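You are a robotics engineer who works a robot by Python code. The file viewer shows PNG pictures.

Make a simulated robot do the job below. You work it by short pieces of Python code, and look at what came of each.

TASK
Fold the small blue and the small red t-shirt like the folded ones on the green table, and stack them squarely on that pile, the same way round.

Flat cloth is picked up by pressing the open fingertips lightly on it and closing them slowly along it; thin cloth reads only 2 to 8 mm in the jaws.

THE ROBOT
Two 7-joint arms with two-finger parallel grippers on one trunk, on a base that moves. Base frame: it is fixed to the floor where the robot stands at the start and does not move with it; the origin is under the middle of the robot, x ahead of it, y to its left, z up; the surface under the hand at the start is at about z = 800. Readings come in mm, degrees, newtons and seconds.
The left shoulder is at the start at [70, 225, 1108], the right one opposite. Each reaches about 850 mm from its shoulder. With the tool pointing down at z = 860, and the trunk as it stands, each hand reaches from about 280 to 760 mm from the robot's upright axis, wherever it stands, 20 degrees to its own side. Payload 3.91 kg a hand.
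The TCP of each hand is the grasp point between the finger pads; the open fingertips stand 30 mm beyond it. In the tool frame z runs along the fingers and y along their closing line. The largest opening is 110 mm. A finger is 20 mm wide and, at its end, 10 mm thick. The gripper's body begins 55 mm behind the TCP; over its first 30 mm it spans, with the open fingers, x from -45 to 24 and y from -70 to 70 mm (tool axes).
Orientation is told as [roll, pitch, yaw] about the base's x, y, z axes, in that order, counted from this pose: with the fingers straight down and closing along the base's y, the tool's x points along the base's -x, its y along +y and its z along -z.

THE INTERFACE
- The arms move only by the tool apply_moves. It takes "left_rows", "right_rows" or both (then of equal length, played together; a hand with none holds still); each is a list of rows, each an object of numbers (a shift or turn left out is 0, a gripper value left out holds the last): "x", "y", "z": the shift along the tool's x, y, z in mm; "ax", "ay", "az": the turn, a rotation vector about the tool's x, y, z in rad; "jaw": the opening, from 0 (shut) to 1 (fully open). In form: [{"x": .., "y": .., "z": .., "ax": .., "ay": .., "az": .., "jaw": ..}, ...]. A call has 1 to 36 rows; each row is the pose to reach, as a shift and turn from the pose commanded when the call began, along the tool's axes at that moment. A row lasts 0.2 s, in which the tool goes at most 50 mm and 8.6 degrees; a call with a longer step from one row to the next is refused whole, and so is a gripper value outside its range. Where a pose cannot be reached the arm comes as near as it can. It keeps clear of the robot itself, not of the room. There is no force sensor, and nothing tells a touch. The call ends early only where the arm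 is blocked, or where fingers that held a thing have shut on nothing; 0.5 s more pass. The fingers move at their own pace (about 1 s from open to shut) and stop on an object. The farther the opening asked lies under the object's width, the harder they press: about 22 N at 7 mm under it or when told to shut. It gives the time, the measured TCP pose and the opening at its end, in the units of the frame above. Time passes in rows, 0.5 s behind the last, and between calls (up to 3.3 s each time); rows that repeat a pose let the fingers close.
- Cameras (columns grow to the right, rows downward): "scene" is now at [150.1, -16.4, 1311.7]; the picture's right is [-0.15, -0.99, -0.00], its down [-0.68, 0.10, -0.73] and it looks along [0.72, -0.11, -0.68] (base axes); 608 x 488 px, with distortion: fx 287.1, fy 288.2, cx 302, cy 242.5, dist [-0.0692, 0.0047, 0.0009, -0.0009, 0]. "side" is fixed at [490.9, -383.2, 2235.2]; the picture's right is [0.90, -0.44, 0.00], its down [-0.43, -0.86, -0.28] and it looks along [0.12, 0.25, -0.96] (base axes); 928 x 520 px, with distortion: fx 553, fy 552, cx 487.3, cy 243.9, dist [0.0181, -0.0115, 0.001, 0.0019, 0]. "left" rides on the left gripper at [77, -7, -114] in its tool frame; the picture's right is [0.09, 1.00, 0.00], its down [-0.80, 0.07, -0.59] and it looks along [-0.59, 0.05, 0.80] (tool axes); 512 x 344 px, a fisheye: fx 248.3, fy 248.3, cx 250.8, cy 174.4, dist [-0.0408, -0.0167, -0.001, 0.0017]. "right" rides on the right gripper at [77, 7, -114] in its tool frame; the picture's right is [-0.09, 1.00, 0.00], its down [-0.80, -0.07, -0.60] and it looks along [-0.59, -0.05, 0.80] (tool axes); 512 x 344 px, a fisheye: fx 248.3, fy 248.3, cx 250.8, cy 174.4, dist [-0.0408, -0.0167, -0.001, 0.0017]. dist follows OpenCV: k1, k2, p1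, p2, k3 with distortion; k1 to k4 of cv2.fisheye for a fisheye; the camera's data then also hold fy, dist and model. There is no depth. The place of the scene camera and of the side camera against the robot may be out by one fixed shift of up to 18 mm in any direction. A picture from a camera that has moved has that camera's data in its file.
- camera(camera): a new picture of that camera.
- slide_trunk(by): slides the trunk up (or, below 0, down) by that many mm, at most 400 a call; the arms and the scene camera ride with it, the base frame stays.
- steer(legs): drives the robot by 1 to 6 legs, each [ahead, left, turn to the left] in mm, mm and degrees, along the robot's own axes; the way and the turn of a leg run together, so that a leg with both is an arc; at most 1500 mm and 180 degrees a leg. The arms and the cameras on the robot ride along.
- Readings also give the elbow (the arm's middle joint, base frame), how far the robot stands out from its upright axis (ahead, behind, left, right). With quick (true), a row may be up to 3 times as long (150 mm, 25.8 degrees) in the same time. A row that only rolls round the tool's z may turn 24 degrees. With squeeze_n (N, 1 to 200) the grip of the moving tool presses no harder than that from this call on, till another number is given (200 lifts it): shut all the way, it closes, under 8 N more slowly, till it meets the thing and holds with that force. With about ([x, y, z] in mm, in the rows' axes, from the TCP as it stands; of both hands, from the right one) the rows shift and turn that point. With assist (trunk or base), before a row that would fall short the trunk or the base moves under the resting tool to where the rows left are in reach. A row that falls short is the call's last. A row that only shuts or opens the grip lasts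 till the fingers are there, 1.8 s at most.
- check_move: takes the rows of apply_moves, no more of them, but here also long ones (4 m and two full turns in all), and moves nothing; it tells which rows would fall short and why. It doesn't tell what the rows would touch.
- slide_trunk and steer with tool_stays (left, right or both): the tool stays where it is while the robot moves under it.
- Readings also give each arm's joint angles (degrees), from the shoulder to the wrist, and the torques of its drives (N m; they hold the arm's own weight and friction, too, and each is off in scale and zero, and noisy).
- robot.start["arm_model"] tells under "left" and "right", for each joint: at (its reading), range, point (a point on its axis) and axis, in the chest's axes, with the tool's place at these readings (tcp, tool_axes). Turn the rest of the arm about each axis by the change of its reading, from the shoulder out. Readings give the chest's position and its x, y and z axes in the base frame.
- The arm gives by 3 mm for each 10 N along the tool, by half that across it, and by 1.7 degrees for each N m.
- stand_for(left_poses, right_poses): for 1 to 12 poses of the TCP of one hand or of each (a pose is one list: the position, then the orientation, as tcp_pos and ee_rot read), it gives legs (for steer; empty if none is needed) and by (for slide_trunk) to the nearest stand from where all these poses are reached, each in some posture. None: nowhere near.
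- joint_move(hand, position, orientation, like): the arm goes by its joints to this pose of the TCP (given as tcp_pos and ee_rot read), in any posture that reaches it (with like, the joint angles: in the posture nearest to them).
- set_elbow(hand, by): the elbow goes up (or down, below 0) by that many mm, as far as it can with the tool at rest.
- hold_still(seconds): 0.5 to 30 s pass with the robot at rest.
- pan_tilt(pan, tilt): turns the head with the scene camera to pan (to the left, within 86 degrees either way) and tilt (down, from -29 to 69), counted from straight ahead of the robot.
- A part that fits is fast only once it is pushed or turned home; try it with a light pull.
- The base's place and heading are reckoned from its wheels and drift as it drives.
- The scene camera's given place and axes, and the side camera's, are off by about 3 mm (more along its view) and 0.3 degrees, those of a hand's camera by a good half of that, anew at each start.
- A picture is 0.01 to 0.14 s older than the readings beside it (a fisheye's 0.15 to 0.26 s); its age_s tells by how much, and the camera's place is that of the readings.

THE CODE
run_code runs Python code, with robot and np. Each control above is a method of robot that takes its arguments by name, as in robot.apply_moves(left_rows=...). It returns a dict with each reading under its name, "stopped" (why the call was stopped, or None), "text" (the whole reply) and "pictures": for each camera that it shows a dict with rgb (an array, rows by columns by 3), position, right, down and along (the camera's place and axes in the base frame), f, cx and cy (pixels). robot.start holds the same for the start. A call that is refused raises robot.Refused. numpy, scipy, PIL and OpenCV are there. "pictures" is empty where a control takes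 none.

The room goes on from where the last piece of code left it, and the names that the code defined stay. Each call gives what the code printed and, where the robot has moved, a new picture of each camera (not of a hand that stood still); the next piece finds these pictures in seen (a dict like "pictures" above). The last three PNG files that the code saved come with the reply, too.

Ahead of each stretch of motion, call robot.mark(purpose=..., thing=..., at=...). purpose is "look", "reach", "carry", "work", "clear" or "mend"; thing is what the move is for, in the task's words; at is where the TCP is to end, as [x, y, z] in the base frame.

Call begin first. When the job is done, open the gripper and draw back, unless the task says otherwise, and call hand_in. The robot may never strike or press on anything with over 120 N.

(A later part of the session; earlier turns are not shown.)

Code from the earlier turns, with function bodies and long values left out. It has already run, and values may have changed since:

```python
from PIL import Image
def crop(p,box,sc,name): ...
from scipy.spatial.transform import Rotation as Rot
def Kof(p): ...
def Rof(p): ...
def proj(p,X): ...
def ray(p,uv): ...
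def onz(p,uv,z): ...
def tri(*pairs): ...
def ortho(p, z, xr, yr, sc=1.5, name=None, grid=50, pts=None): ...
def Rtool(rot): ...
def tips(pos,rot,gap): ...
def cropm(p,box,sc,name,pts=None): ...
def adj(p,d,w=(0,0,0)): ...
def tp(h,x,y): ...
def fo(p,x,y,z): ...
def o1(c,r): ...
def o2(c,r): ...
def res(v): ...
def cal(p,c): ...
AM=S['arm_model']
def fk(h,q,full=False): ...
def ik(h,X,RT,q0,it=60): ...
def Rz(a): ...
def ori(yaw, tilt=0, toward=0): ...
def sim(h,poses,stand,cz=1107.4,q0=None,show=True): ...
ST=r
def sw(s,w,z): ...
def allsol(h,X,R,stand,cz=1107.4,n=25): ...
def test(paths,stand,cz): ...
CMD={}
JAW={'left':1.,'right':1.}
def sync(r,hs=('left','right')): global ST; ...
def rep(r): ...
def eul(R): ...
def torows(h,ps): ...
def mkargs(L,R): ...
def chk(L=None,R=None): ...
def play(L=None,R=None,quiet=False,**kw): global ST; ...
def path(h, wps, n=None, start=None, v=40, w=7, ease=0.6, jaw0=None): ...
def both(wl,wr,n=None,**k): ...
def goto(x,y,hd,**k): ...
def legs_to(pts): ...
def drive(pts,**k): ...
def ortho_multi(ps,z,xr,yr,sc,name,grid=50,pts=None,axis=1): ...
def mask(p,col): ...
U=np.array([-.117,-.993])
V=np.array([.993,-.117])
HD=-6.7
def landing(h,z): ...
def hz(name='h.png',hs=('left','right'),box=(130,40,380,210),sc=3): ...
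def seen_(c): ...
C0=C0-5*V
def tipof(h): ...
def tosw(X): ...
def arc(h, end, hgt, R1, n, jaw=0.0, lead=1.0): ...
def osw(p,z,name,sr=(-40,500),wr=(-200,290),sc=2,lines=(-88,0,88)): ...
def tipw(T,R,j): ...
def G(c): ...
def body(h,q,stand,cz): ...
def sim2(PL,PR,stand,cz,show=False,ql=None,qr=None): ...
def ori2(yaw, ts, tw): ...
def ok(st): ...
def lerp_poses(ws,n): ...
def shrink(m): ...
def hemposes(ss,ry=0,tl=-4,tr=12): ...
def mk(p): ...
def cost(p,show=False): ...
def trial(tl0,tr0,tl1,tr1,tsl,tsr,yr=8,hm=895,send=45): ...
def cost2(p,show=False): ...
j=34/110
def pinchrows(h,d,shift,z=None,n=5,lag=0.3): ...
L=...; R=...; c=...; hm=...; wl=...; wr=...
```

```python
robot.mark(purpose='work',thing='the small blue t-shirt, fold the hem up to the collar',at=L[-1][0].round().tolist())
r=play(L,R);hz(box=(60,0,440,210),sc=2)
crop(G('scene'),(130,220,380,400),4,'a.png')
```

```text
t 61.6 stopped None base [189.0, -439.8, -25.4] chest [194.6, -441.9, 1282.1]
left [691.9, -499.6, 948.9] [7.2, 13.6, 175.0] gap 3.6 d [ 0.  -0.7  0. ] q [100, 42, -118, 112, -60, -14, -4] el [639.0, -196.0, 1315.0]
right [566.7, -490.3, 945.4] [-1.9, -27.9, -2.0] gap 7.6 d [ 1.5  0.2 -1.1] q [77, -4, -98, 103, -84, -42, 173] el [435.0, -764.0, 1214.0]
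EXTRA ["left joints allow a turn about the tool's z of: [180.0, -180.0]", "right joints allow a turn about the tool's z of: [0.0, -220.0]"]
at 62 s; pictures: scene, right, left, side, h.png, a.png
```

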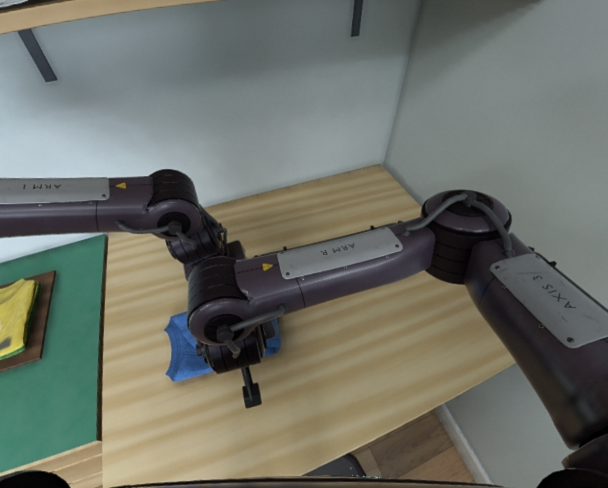

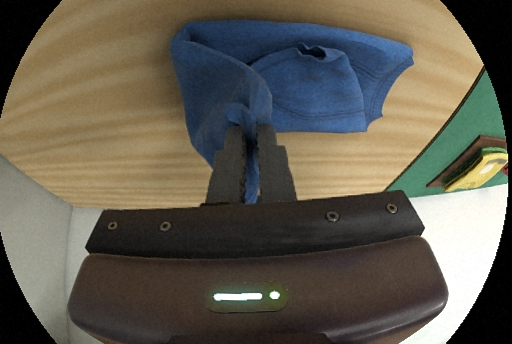

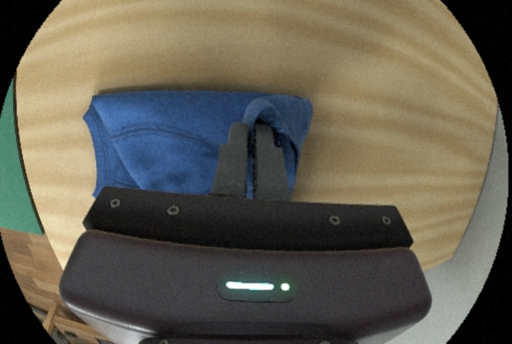

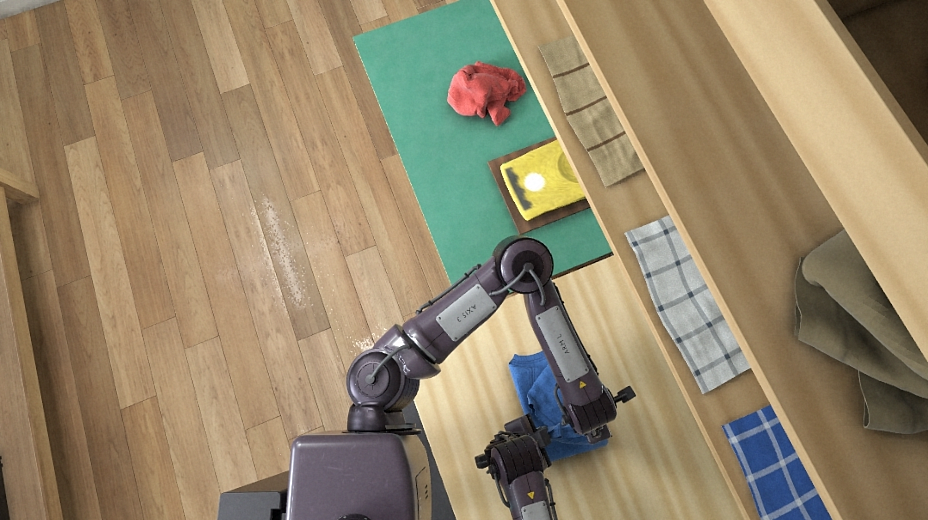

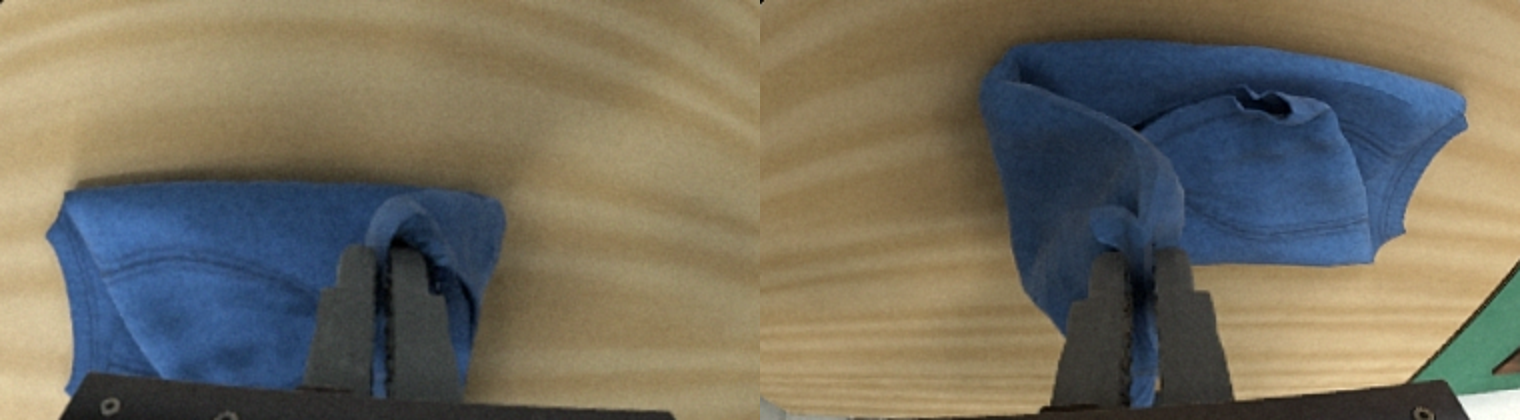

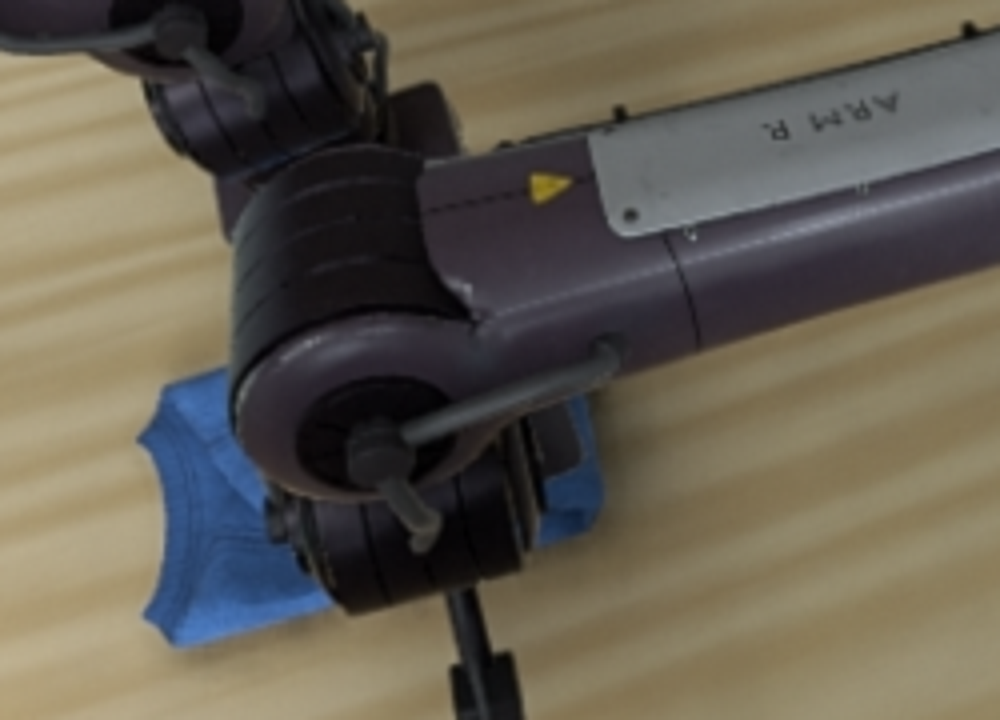

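```python
robot.mark(purpose='work',thing='the small blue t-shirt, fold the hem up to the collar',at=sw(48,66,855).round().tolist())
r=drive([(125,-398,-21),(80,-322,-14)],tool_stays='both')
print(tosw(tipof('left')),tosw(tipof('right')))
a=osw(G('scene'),808,None,sr=(-40,350),wr=(-150,200),sc=1.5);b=osw(G('left'),808,None,sr=(-40,350),wr=(-150,200),sc=1.5);c_=osw(G('right'),808,None,sr=(-40,350),wr=(-150,200),sc=1.5)
Image.fromarray(np.concatenate([np.array(a),np.array(b),np.array(c_)],1)).save('c.png')
```

```text
t 66.3 stopped None base [83.7, -327.0, -13.9] chest [86.5, -327.8, 1281.7]
left [692.8, -502.3, 949.2] [7.1, 13.9, 175.4] gap 3.6 d [0. 0. 0.] q [93, -3, -117, 52, -58, 9, -21] el [484.0, -228.0, 1291.0]
right [566.2, -492.0, 946.3] [-2.1, -28.0, -2.1] gap 7.6 d [0. 0. 0.] q [80, 27, -96, 103, -69, -36, 148] el [330.0, -742.0, 1234.0]
[203.1  67.3] [204.3 -52.8]
at 66 s; pictures: scene, side, c.png
```

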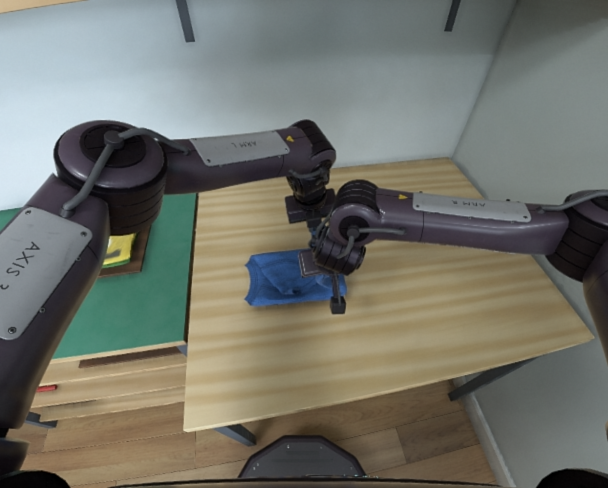

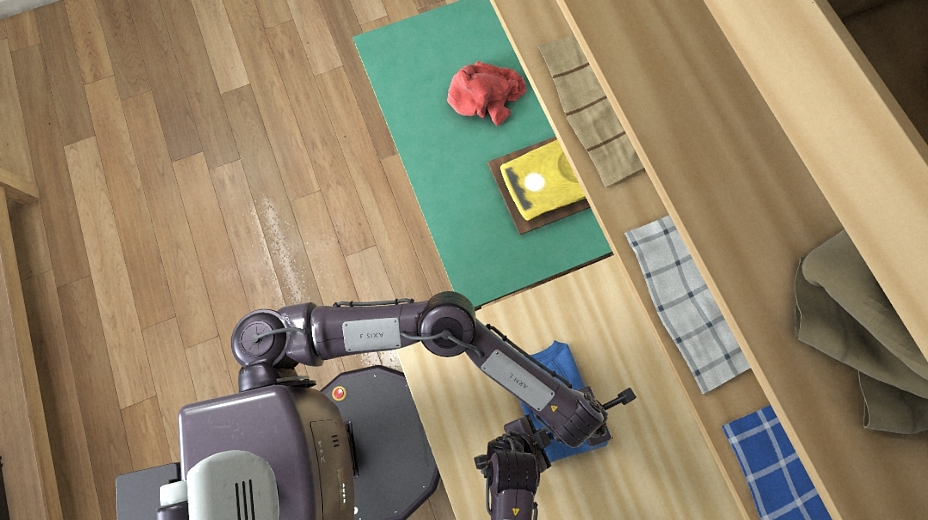

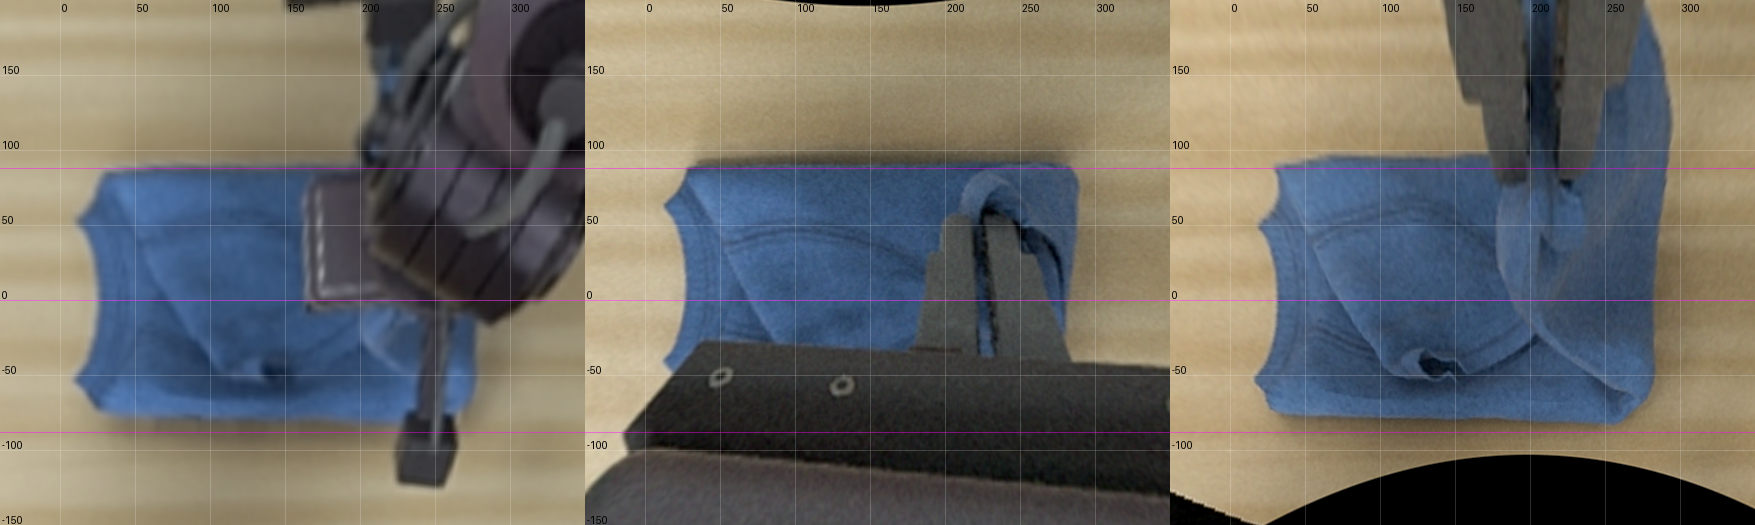

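```python
for tsr,tsl in((22,25),(15,22),(8,18)):
    wl=[tipw(sw(110,66,880),ori2(HD-180,15,11),0),tipw(sw(50,66,824),ori2(HD-180,tsl,10),0)]
    wr=[tipw(sw(112,-52,880),ori2(HD+2,tsr*.5,28),0),tipw(sw(52,-52,825),ori2(HD,tsr,27),0)]
    L,R=both(wl,wr,n=9)
    ex_l=[tipw(sw(35,66,824),ori2(HD-180,12,10),.4),tipw(sw(0,66,820),ori2(HD-180,0,10),.4)]
    ex_r=[tipw(sw(37,-52,824),ori2(HD,8,27),.4),tipw(sw(2,-52,821),ori2(HD,-5,27),.4)]
    c=chk(L+ex_l,R+ex_r)
    if 'fall short' not in c['text']: break
print(tsr)
if 'fall short' not in c['text']:
    robot.mark(purpose='work',thing='the small blue t-shirt, fold the hem up to the collar',at=L[-1][0].round().tolist())
    r=play(L,R);hz(box=(60,0,440,210),sc=2)
    def three(z,sr=(-40,350),wr=(-150,200),sc=1.5,name='c.png',cs=('scene','left','right')):
        Image.fromarray(np.concatenate([np.array(osw(G(c),z,None,sr=sr,wr=wr,sc=sc)) for c in cs],1)).save(name)
    three(812)
```

```text
right hand would fall short: row 8 (row 8: the arm would meet the robot's body; short by 9.0 mm and 1.0 degrees; another posture of the arm reaches the last pose; with assist the robot looks for a place from which the rows are in reach)
every row is in reach
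15
t 69.2 stopped None base [83.7, -326.9, -13.9] chest [87.0, -325.0, 1281.3]
left [712.8, -340.5, 851.2] [22.4, 9.1, 177.0] gap 4.0 d [ 0.5  2.2 -0.2] q [83, 29, -117, 67, -36, 12, -36] el [494.0, -63.0, 1239.0]
right [585.9, -333.3, 850.5] [-16.9, -25.9, 0.8] gap 7.3 d [-0.2  0.7 -0.3] q [69, -18, -104, 55, -74, -42, 153] el [374.0, -517.0, 1178.9]
EXTRA ["left joints allow a turn about the tool's z of: [150.0, -300.0]", "right joints allow a turn about the tool's z of: [150.0, -40.0]"]
at 69 s; pictures: scene, right, left, side, h.png, c.png
```

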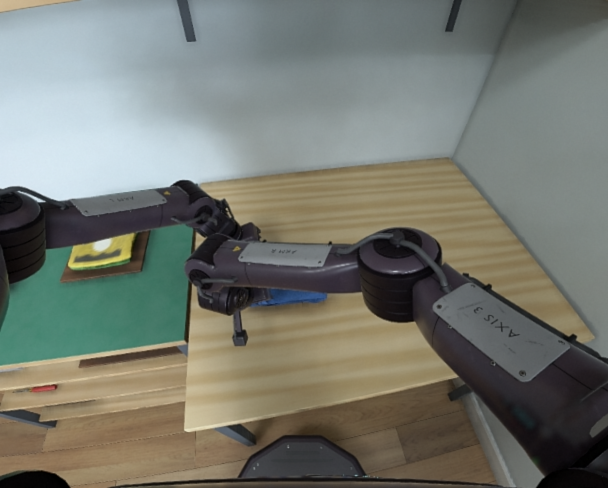

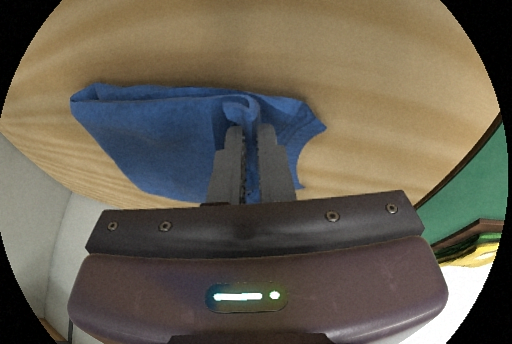

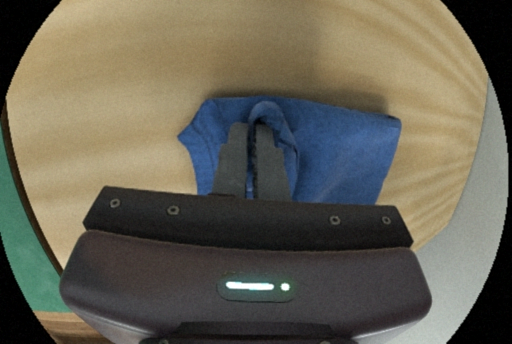

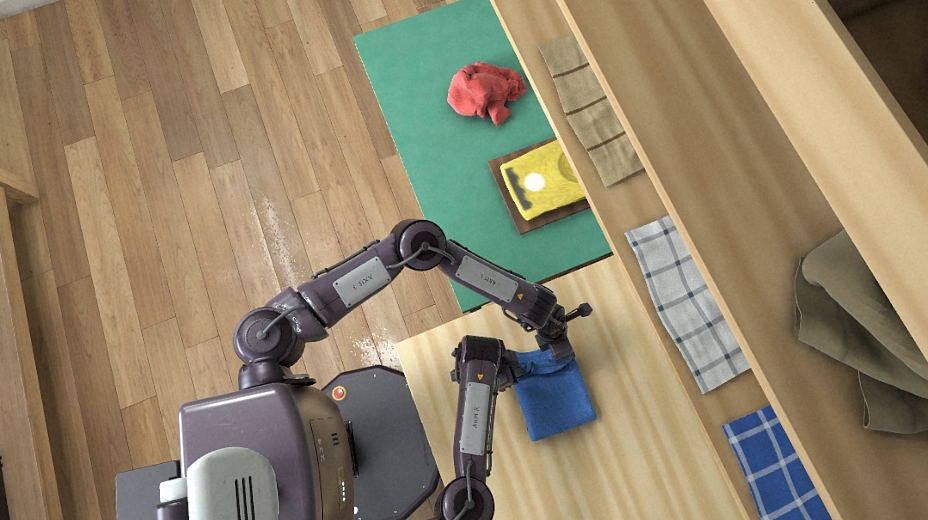

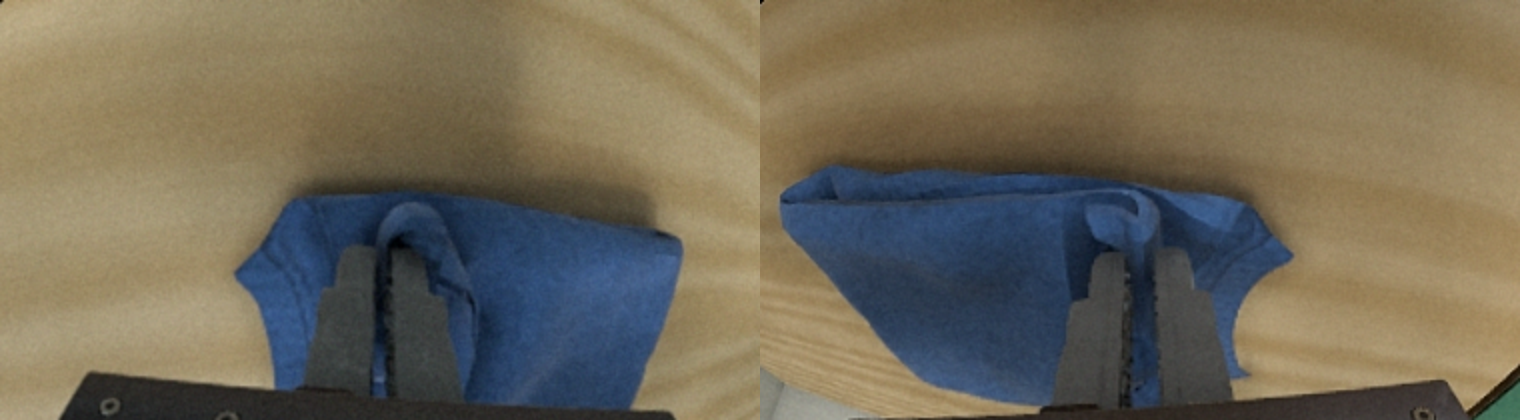

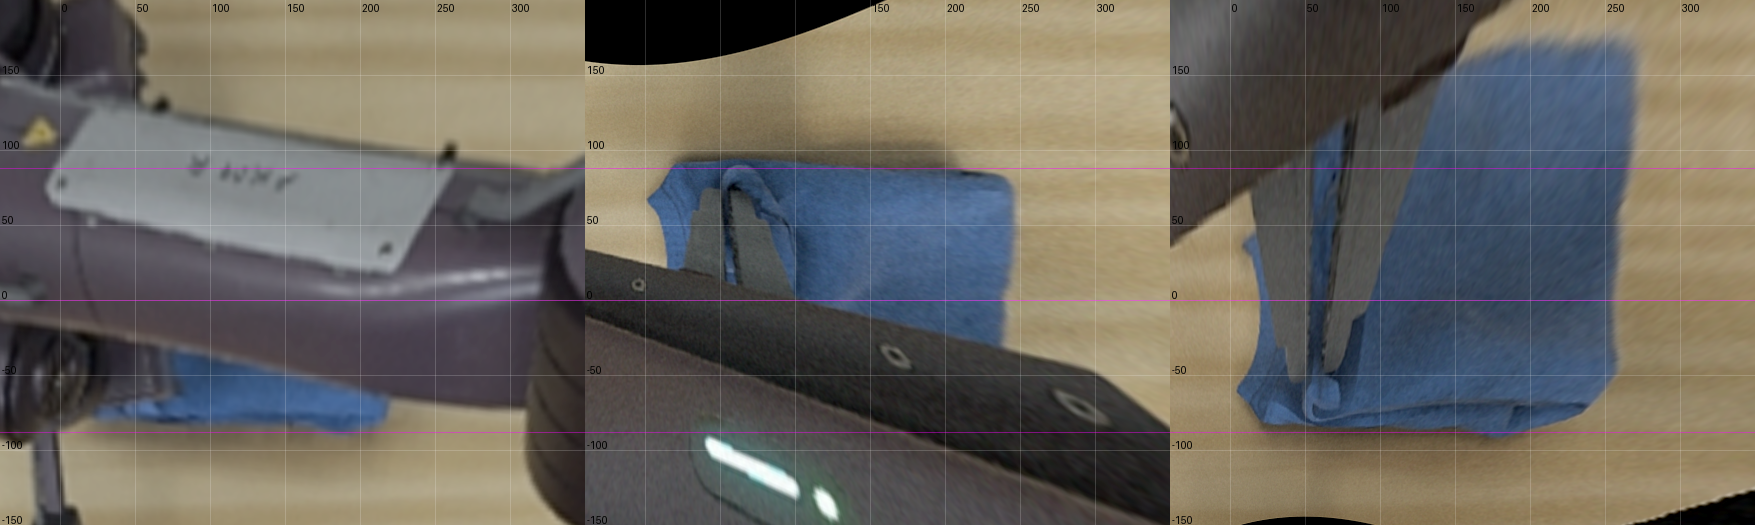

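```python
wl=[tipw(sw(42,66,824),ori2(HD-180,8,10),.45),tipw(sw(25,66,822),ori2(HD-180,-4,10),.45),tipw(sw(-12,66,821),ori2(HD-180,-10,10),.45),tipw(sw(10,66,880),ori2(HD-180,-5,10),.45)]
wr=[tipw(sw(40,-52,825),ori2(HD,4,27),.45),tipw(sw(25,-52,823),ori2(HD,-6,27),.45),tipw(sw(-12,-52,822),ori2(HD,-12,27),.45),tipw(sw(10,-52,880),ori2(HD,-8,27),.45)]
L=path('left',wl[:1],3,ease=0);R=path('right',wr[:1],3,ease=0)
L=[(X,Rr,.45) for X,Rr,j_ in L];R=[(X,Rr,.45) for X,Rr,j_ in R]
L+=path('left',wl[1:],8,start=L[-1],ease=.3);R+=path('right',wr[1:],8,start=R[-1],ease=.3)
c=chk(L,R)
if 'fall short' not in c['text']:
    robot.mark(purpose='clear',thing='the small blue t-shirt',at=L[-1][0].round().tolist())
    r=play(L,R);hz(box=(0,0,440,210),sc=2);three(815,cs=('side','left','right'))
```

```text
every row is in reach
t 71.9 stopped None base [83.7, -327.0, -13.9] chest [86.8, -326.3, 1281.5]
left [715.7, -315.5, 910.0] [-5.2, 9.9, 172.5] gap 49.2 d [0.3 1.  0.6] q [94, 17, -121, 66, -63, 4, -32] el [503.0, -125.0, 1289.0]
right [589.6, -302.9, 906.5] [9.1, -26.5, -10.7] gap 49.8 d [-0.2 -0.   0. ] q [70, -1, -92, 77, -63, -41, 152] el [373.0, -602.0, 1176.0]
EXTRA ["left joints allow a turn about the tool's z of: [150.0, -220.0]", "right joints allow a turn about the tool's z of: [130.0, -170.0]"]
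at 72 s; pictures: scene, right, left, side, h.png, c.png
```

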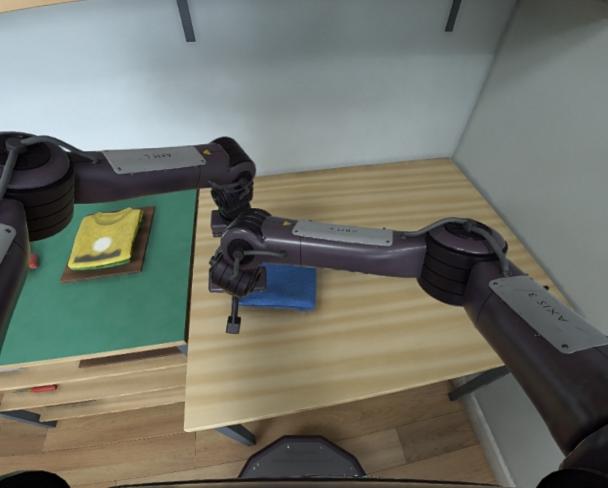

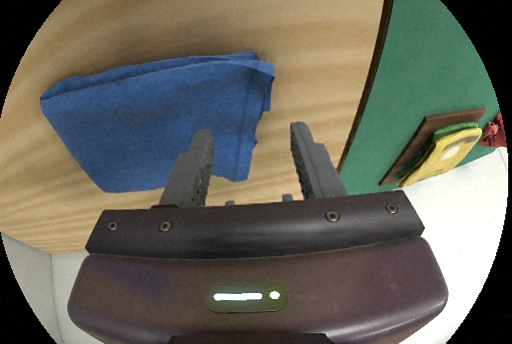

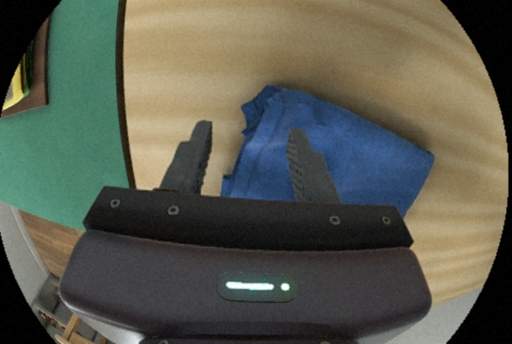

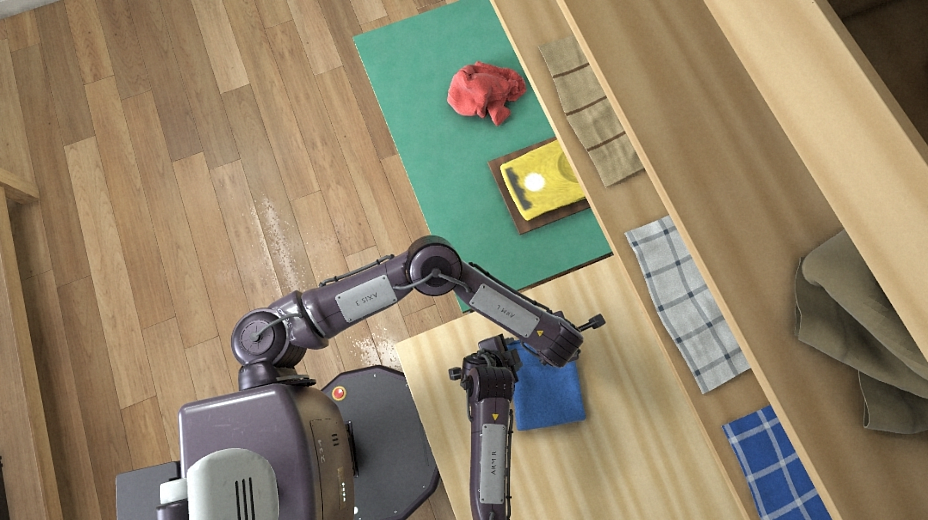

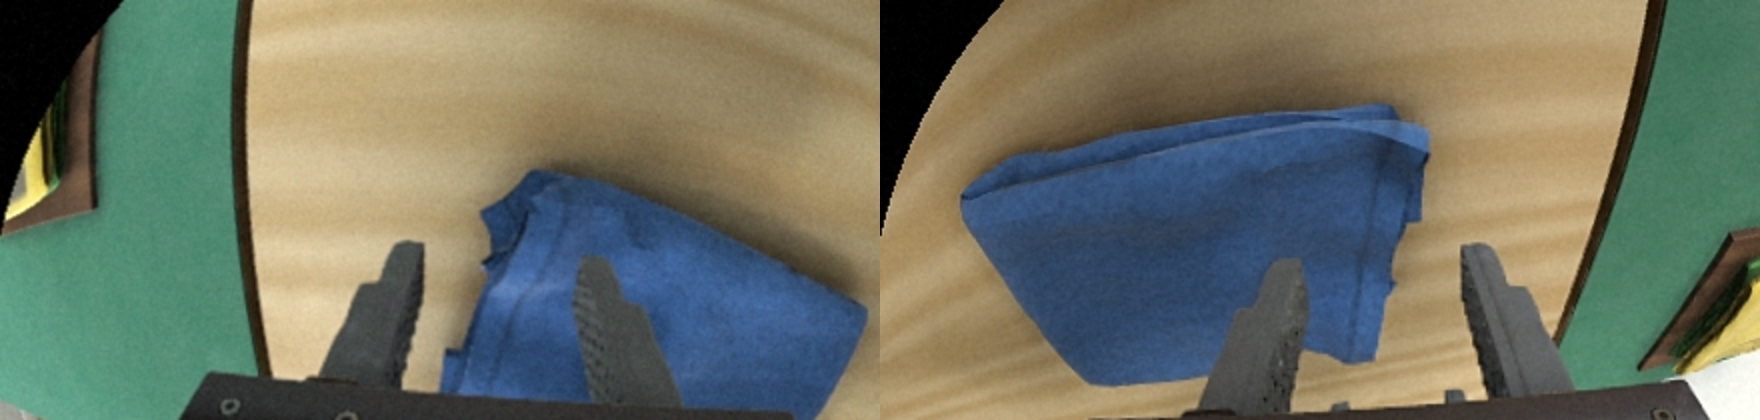

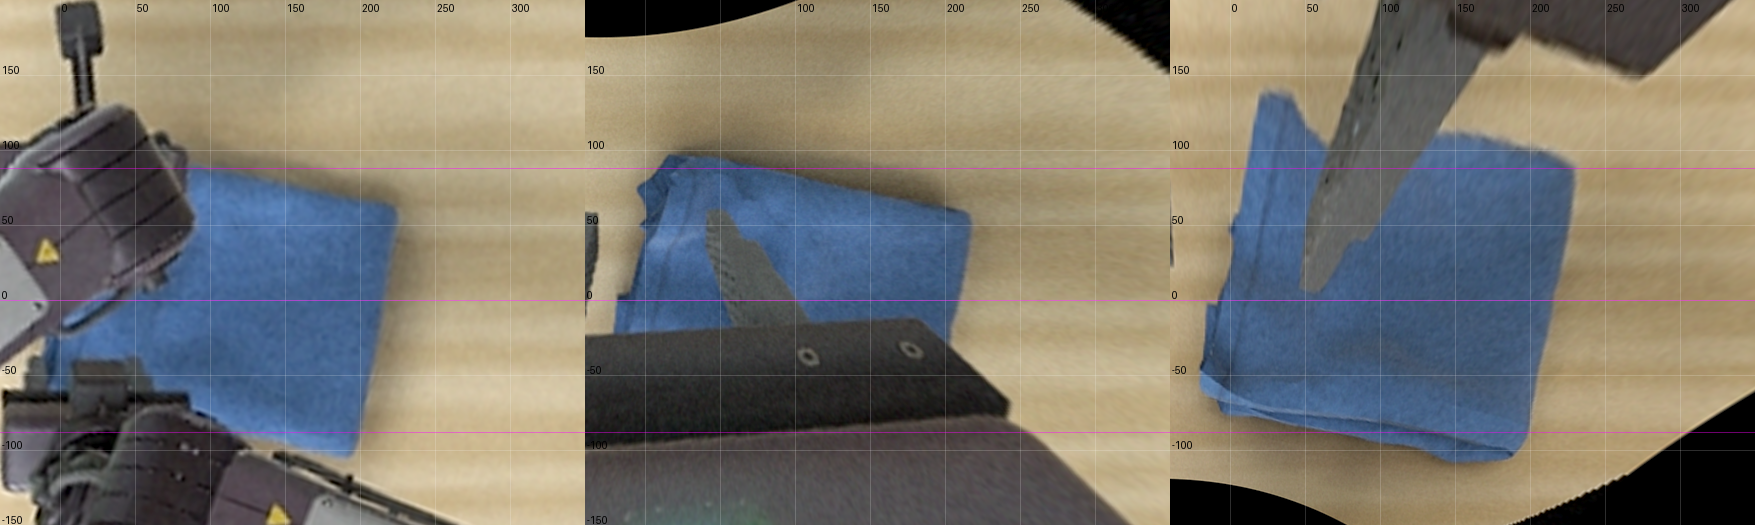

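```python
lC,rC,sC=G('left'),G('right'),G('scene')
print('far fold corner',tri((lC,(434,156)),(rC,(107,192))))
print('near fold corner',tri((rC,(40,98)),(sC,(315.5,307))))
def reframe(s,w,s_new,dang):
    global C0,U,V,HD
    X=sw(s,w,0)[:2];HD=HD+dang;V=np.array([np.cos(np.radians(HD)),np.sin(np.radians(HD))]);U=np.array([V[1],-V[0]]);C0=X-U*s_new
reframe(207,-21,215,-9.8)
three(820,sr=(-40,280),wr=(-130,130),sc=1.8)
shrink(4)
for h in AM: AM[h]['range'][1][0]=-12
def fp(tl,tr):
    PL=[tipw(sw(s,58,z),ori2(HD-180,t,tl),0) for s,z,t in((196,806,-8),(178,806,-24),(150,930,-10),(120,1030,0))]
    PR=[tipw(sw(s,-58,z),ori2(HD,t,tr),0) for s,z,t in((196,806,-8),(178,806,-24),(150,930,-10),(120,1030,0))]
    return PL,PR
for st in[(84,-327,-14),(84,-327,-30),(110,-360,-25),(110,-360,-35),(140,-400,-25),(140,-400,-35)]:
  for cz in(1281,1200):
    print(st,cz,round(ok(st)),sim2(*fp(0,14),st,cz,ql=[90,20,-110,90,-70,0,-10],qr=[80,10,-100,100,-70,-30,150]))
shrink(0)
```

```text
far fold corner (array([ 693.7, -505.2,  831.4]), [1.2, 1.2])
near fold corner (array([ 531.5, -468.9,  817.6]), [0.5, 0.5])
(84, -327, -14) 1281 324 [(48, 0, 27), (64, 0, 3), (9, 0, -35), (40, 32, -53)]
(84, -327, -14) 1200 324 [(51, 0, 8), (100, 0, 8), (23, 9, -33), (0, 34, -67)]
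(84, -327, -30) 1281 324 [(0, 0, 18), (25, 0, 8), (0, 0, 9), (0, 38, 31)]
(84, -327, -30) 1200 324 [(0, 0, 12), (5, 0, -8), (0, 0, 2), (0, 39, 25)]
(110, -360, -25) 1281 319 [(0, 0, 28), (12, 0, 30), (0, 0, 12), (0, 29, 13)]
(110, -360, -25) 1200 319 [(0, 0, 16), (0, 0, 9), (0, 4, 1), (0, 34, 4)]
(110, -360, -35) 1281 319 [(0, 0, 48), (0, 0, 50), (0, 3, 31), (0, 83, 68)]
(110, -360, -35) 1200 319 [(0, 0, 33), (0, 0, 30), (0, 4, 27), (0, 82, 66)]
(140, -400, -25) 1281 322 [(0, 0, 36), (0, 0, 50), (0, 0, 18), (0, 69, 20)]
(140, -400, -25) 1200 322 [(0, 0, 23), (0, 0, 22), (0, 39, 1), (0, 75, 12)]
(140, -400, -35) 1281 322 [(0, 0, 49), (0, 0, 52), (0, 21, 38), (0, 106, 59)]
(140, -400, -35) 1200 322 [(0, 0, 37), (0, 0, 32), (0, 24, 39), (0, 107, 53)]
at 72 s; pictures: c.png
```

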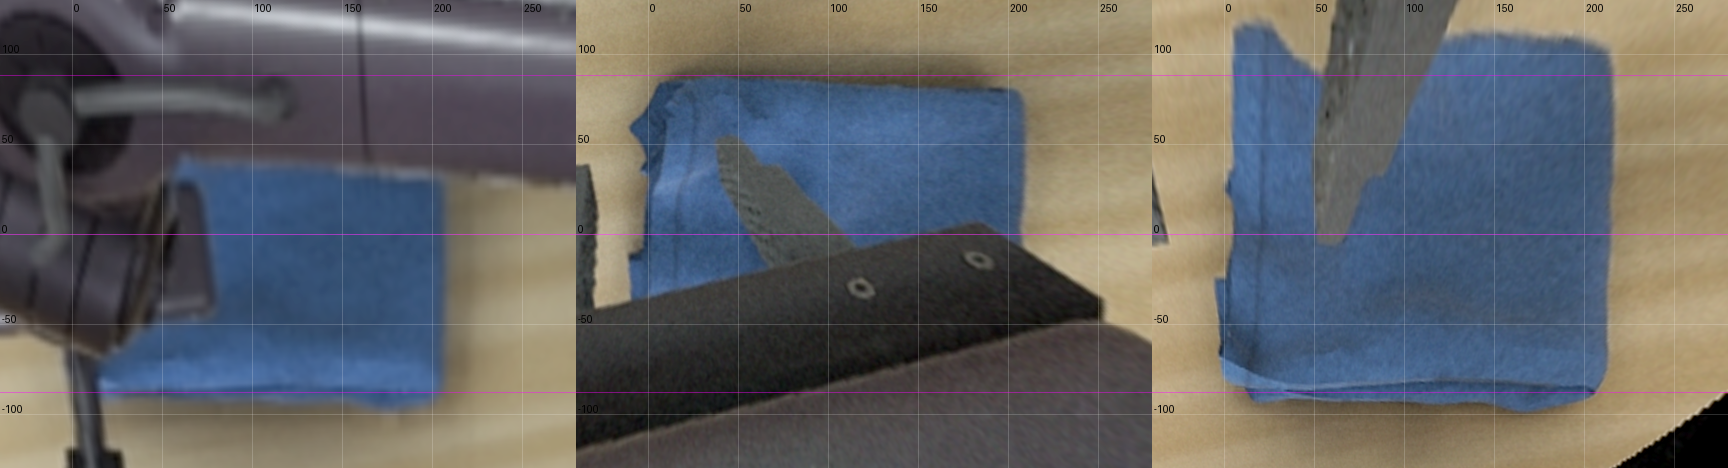

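```python
shrink(4)
for h in AM: AM[h]['range'][1][0]=-12
def pair(Cn,z,ang,th,tl,tr,half=58,ry=0):
    # Cn: centre of the fingertips; ang: direction right->left hand; th>0: fingers point to ang-90
    v=np.array([np.cos(np.radians(ang)),np.sin(np.radians(ang))]);u=np.array([v[1],-v[0]])
    Rp=Rot.from_rotvec(np.cross([0,0,-1.],np.r_[u,0])*np.radians(th)).as_matrix()
    return (tipw(np.r_[Cn+v*half,z],Rp@ori(ang-180,tl,ang),0),tipw(np.r_[Cn-v*half,z],Rp@ori(ang+ry,tr,ang),0))
def seq(st,tl,tr):
    Cn=np.array(st[:2])+Rz(st[2])[:2,:2]@np.array([470,0])
    a1=st[2]+90
    o=[pair(sw(215,-5,0)[:2],831,HD,-50,tl,tr),pair(sw(175,-5,0)[:2],831,HD,-50,tl,tr),pair(sw(200,-5,0)[:2],930,HD+8,-30,tl-2,tr),
       pair((sw(220,-5,0)[:2]+Cn)/2,1030,HD+25,-10,tl-4,tr),pair(Cn,1060,(HD+25+a1)/2,10,-8,12),pair(Cn,1060,a1,30,-12,12)]
    return [a for a,b in o],[b for a,b in o]
for st in[(110,-380,-35),(140,-400,-35),(140,-450,-25),(140,-450,-35),(140,-520,-25),(100,-520,-25),(190,-440,-25),(190,-440,-35)]:
  for cz in(1281,1180):
    print(st,cz,round(ok(st)),sim2(*seq(st,-2,14),st,cz,ql=[90,20,-110,90,-70,0,-10],qr=[80,10,-100,100,-70,-30,150]))
shrink(0)
```

```text
(110, -380, -35) 1281 331 [(119, 0, 22), (134, 0, 15), (14, 0, 34), (0, 0, 54), (0, 0, 64), (0, 0, 72)]
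(110, -380, -35) 1180 331 [(151, 0, -35), (173, 0, -49), (39, 0, 23), (0, 0, 33), (0, 0, 64), (0, 0, 72)]
(140, -400, -35) 1281 322 [(123, 0, 13), (149, 0, 22), (0, 0, 40), (0, 0, 57), (0, 0, 64), (0, 0, 72)]
(140, -400, -35) 1180 322 [(128, 0, -29), (148, 0, -44), (18, 0, 30), (0, 0, 37), (0, 0, 64), (0, 0, 72)]
(140, -450, -25) 1281 360 [(85, 0, 34), (100, 0, 33), (0, 0, 30), (0, 0, 53), (0, 0, 64), (0, 0, 72)]
(140, -450, -25) 1180 360 [(88, 0, 10), (103, 0, -11), (7, 0, 18), (0, 0, 33), (0, 0, 64), (0, 0, 72)]
(140, -450, -35) 1281 360 [(70, 0, 43), (60, 0, 47), (0, 0, 42), (0, 0, 60), (0, 0, 64), (0, 0, 72)]
(140, -450, -35) 1180 360 [(82, 0, 24), (80, 0, 31), (15, 0, 32), (0, 0, 39), (0, 0, 64), (0, 0, 72)]
(140, -520, -25) 1281 416 [(122, 0, 23), (53, 0, 49), (0, 0, 33), (0, 0, 57), (0, 0, 64), (0, 0, 72)]
(140, -520, -25) 1180 416 [(68, 0, 22), (66, 0, 33), (0, 0, 23), (0, 0, 37), (0, 0, 64), (0, 0, 72)]
(100, -520, -25) 1281 439 [(117, 0, 30), (55, 0, 48), (0, 0, 34), (0, 0, 55), (0, 0, 64), (0, 0, 72)]
(100, -520, -25) 1180 439 [(77, 0, 27), (73, 0, 39), (20, 0, 15), (0, 0, 35), (0, 0, 64), (0, 0, 72)]
(190, -440, -25) 1281 322 [(92, 0, 41), (73, 0, 34), (0, 0, 27), (0, 0, 56), (0, 0, 64), (0, 0, 72)]
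(190, -440, -25) 1180 322 [(87, 0, 39), (63, 0, 16), (0, 0, 23), (0, 0, 35), (0, 0, 64), (0, 0, 72)]
(190, -440, -35) 1281 322 [(108, 0, 5), (54, 0, 46), (0, 0, 38), (0, 0, 62), (0, 0, 64), (0, 0, 72)]
(190, -440, -35) 1180 322 [(65, 0, 18), (63, 0, 22), (0, 0, 33), (0, 0, 42), (0, 0, 64), (0, 0, 72)]
at 72 s; pictures: none, as the robot has not moved
```

```python
shrink(3)
for h in AM: AM[h]['range'][1][0]=-15
for st,cz in[((190,-440,-30),1281),((190,-440,-30),1180),((190,-500,-15),1200),((230,-560,-6),1200),((230,-560,-6),1281)]:
    o=[]
    for th,tl in((-30,0),(-30,15),(-40,0),(-40,15),(-50,15)):
        a,b=pair(sw(178,-5,0)[:2],830,HD,th,tl,tl+14)
        o.append(((th,tl),sim2([a],[b],st,cz,ql=[90,20,-110,90,-70,0,-10],qr=[80,10,-100,100,-70,-30,150])[0]))
    print(st,cz,o)
    a,b=pair(sw(178,-5,0)[:2],830,HD,-45,5,19);allsol('left',a[0],a[1],st,cz,n=12)
shrink(0)
```

```text
(190, -440, -30) 1281 [((-30, 0), (0, 0, 41)), ((-30, 15), (0, 0, 47)), ((-40, 0), (0, 0, 39)), ((-40, 15), (0, 0, 47)), ((-50, 15), (83, 0, 33))]
(190, -440, -30) 1180 [((-30, 0), (0, 0, 11)), ((-30, 15), (0, 0, 28)), ((-40, 0), (0, 0, 14)), ((-40, 15), (0, 0, 29)), ((-50, 15), (36, 0, 19))]
(190, -500, -15) 1200 [((-30, 0), (0, 0, 6)), ((-30, 15), (0, 0, 37)), ((-40, 0), (0, 0, 12)), ((-40, 15), (0, 0, 37)), ((-50, 15), (40, 0, 46))]
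(230, -560, -6) 1200 [((-30, 0), (0, 0, 32)), ((-30, 15), (0, 0, 27)), ((-40, 0), (0, 0, 21)), ((-40, 15), (0, 0, 25)), ((-50, 15), (49, 0, 47))]
(230, -560, -6) 1281 [((-30, 0), (0, 0, 41)), ((-30, 15), (0, 0, 41)), ((-40, 0), (1, 0, 41)), ((-40, 15), (0, 0, 41)), ((-50, 15), (52, 0, 47))]
at 72 s; pictures: none, as the robot has not moved
```

```python
robot.mark(purpose='reach',thing='the folded blue t-shirt, its folded end',at=sw(190,53,850).round().tolist())
r=drive([(120,-395,-22),(180,-445,-30)])
three(820,sr=(-40,280),wr=(-130,130),sc=1.8)
crop(G('scene'),(130,260,330,420),5,'a.png')
```

```text
t 74.9 stopped None base [175.0, -442.9, -29.7] chest [182.8, -444.1, 1281.6]
left [789.8, -606.8, 909.4] [-4.9, 9.9, 156.4] gap 49.2 d [0. 0. 0.] q [94, 17, -121, 66, -62, 4, -32] el [638.0, -364.0, 1289.0]
right [672.3, -560.4, 906.5] [8.7, -26.6, -26.6] gap 49.8 d [0. 0. 0.] q [70, -2, -92, 77, -63, -42, 152] el [382.0, -787.0, 1177.0]
at 75 s; pictures: scene, right, left, side, c.png, a.png
```

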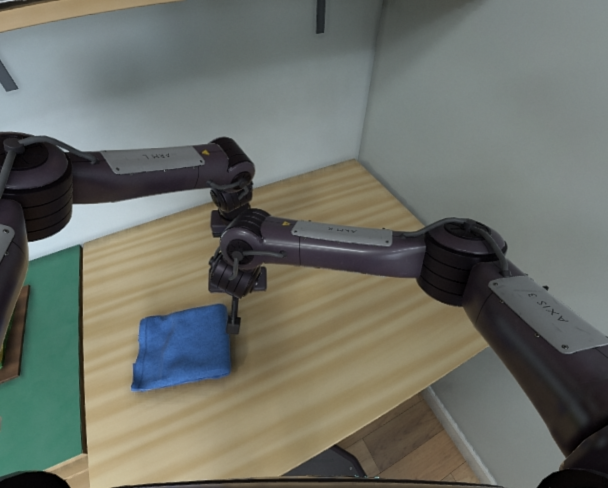

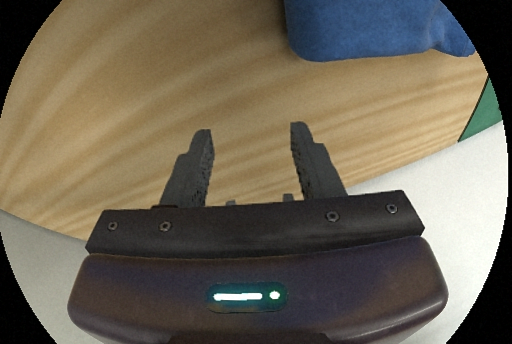

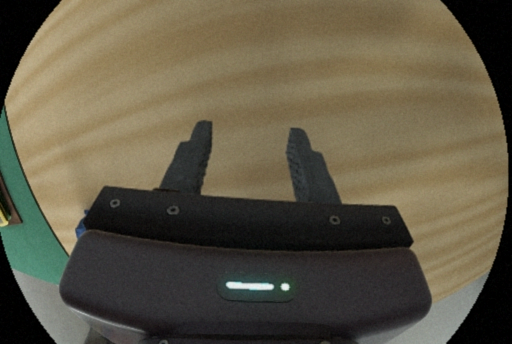

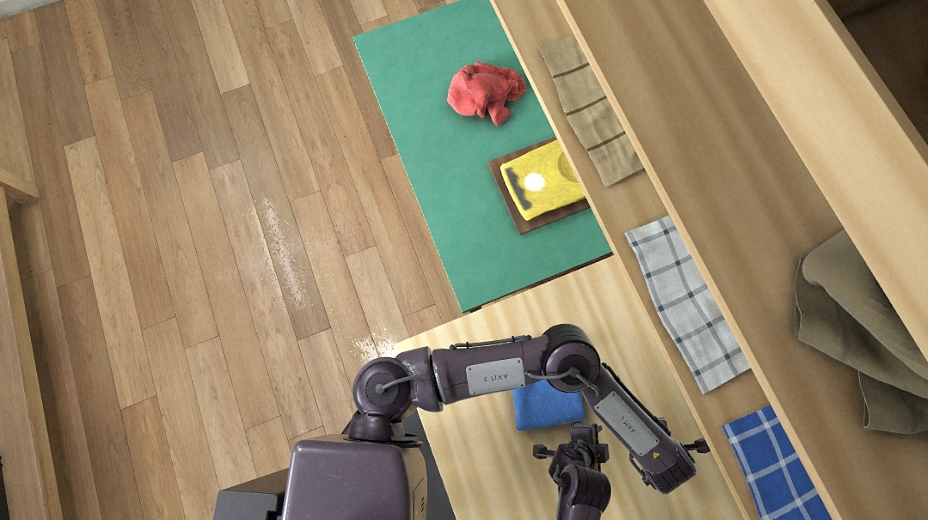

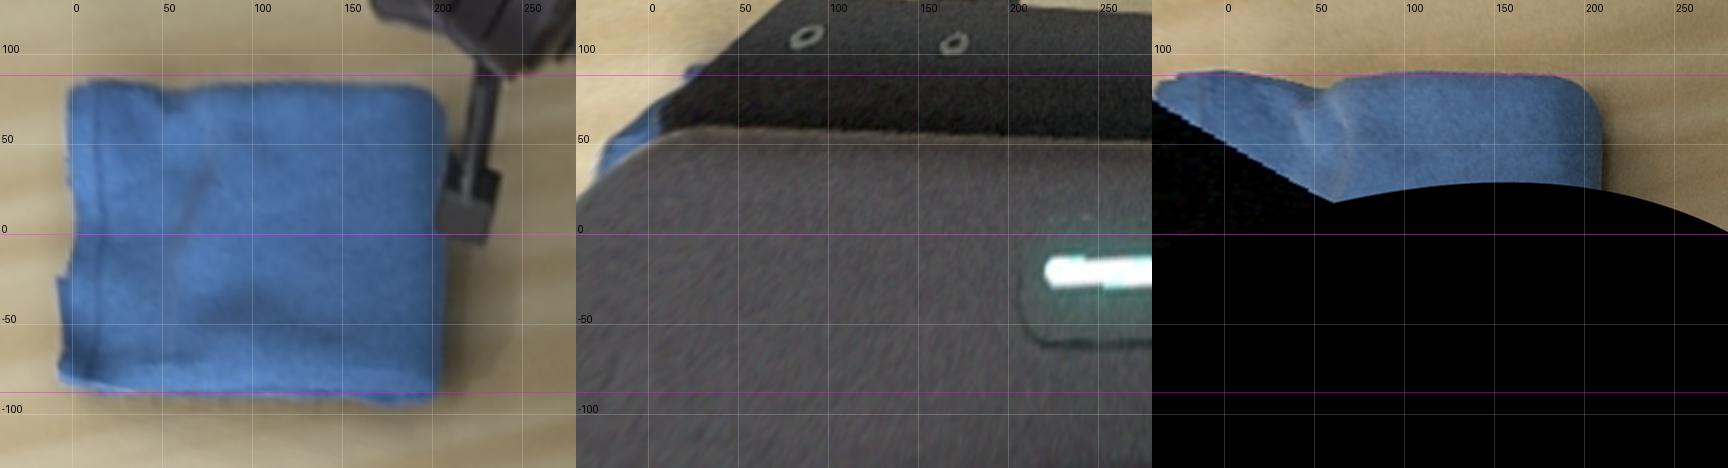

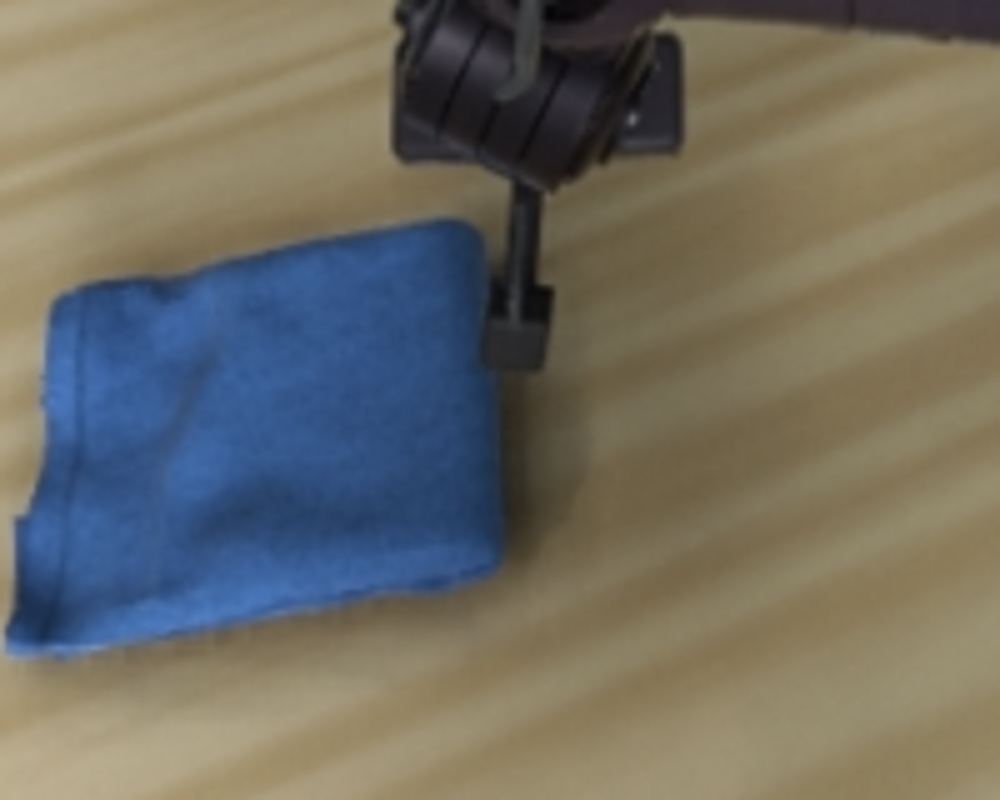

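```python
j=64/110
def pj(p,j): return (p[0],p[1],j)
for th,tl,tr in((-43,4,15),(-40,4,15),(-38,8,18)):
    a1,b1=pair(sw(225,-6,0)[:2],850,HD,th+8,tl,tr,56);a2,b2=pair(sw(200,-6,0)[:2],832,HD,th,tl,tr,56);a3,b3=pair(sw(170,-6,0)[:2],830,HD,th,tl,tr,56)
    L,R=both([pj(a1,j),pj(a2,j)],[pj(b1,j),pj(b2,j)])
    c=chk(L+[a3],R+[b3])
    if 'fall short' not in c['text']: break
print(th,len(L),[x[2] for x in sim2(L[::2],R[::2],ST['robot x, y, heading'],1281,ql=ST['left_joint angles'],qr=ST['right_joint angles'])])
def lowest(ps): return [round(min(tips(X,eul(Rr),jj*110)[:,2]),1) for X,Rr,jj in ps]
print(lowest(L),lowest(R))
if 'fall short' not in c['text'] and min(lowest(L)+lowest(R))>800.5:
    robot.mark(purpose='reach',thing='the folded blue t-shirt, its folded end',at=a3[0].round().tolist())
    r=play(L,R);hz(box=(80,30,420,210),sc=3)
```

```text
every row is in reach
-43 7 [50, 39, 27, 32]
[np.float64(872.9), np.float64(866.9), np.float64(856.1), np.float64(841.9), np.float64(827.5), np.float64(813.5), np.float64(802.8)] [np.float64(868.5), np.float64(862.8), np.float64(852.7), np.float64(839.3), np.float64(825.6), np.float64(812.0), np.float64(801.5)]
t 77.4 stopped None base [175.0, -442.7, -29.7] chest [181.0, -444.9, 1281.5]
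left [655.8, -519.7, 854.3] [-43.0, 3.0, 160.8] gap 63.7 d [-0.1 -0.9  0.4] q [88, -10, -144, 67, -83, 14, -4] el [570.0, -484.0, 1256.0]
right [543.6, -484.9, 853.0] [44.0, -10.7, -26.9] gap 63.7 d [ 0.4 -0.1 -0.2] q [52, 23, -97, 101, -24, -22, 131] el [269.0, -867.0, 1104.0]
EXTRA ["left joints allow a turn about the tool's z of: [160.0, -170.0]", "right joints allow a turn about the tool's z of: [100.0, -170.0]"]
at 77 s; pictures: scene, right, left, side
```

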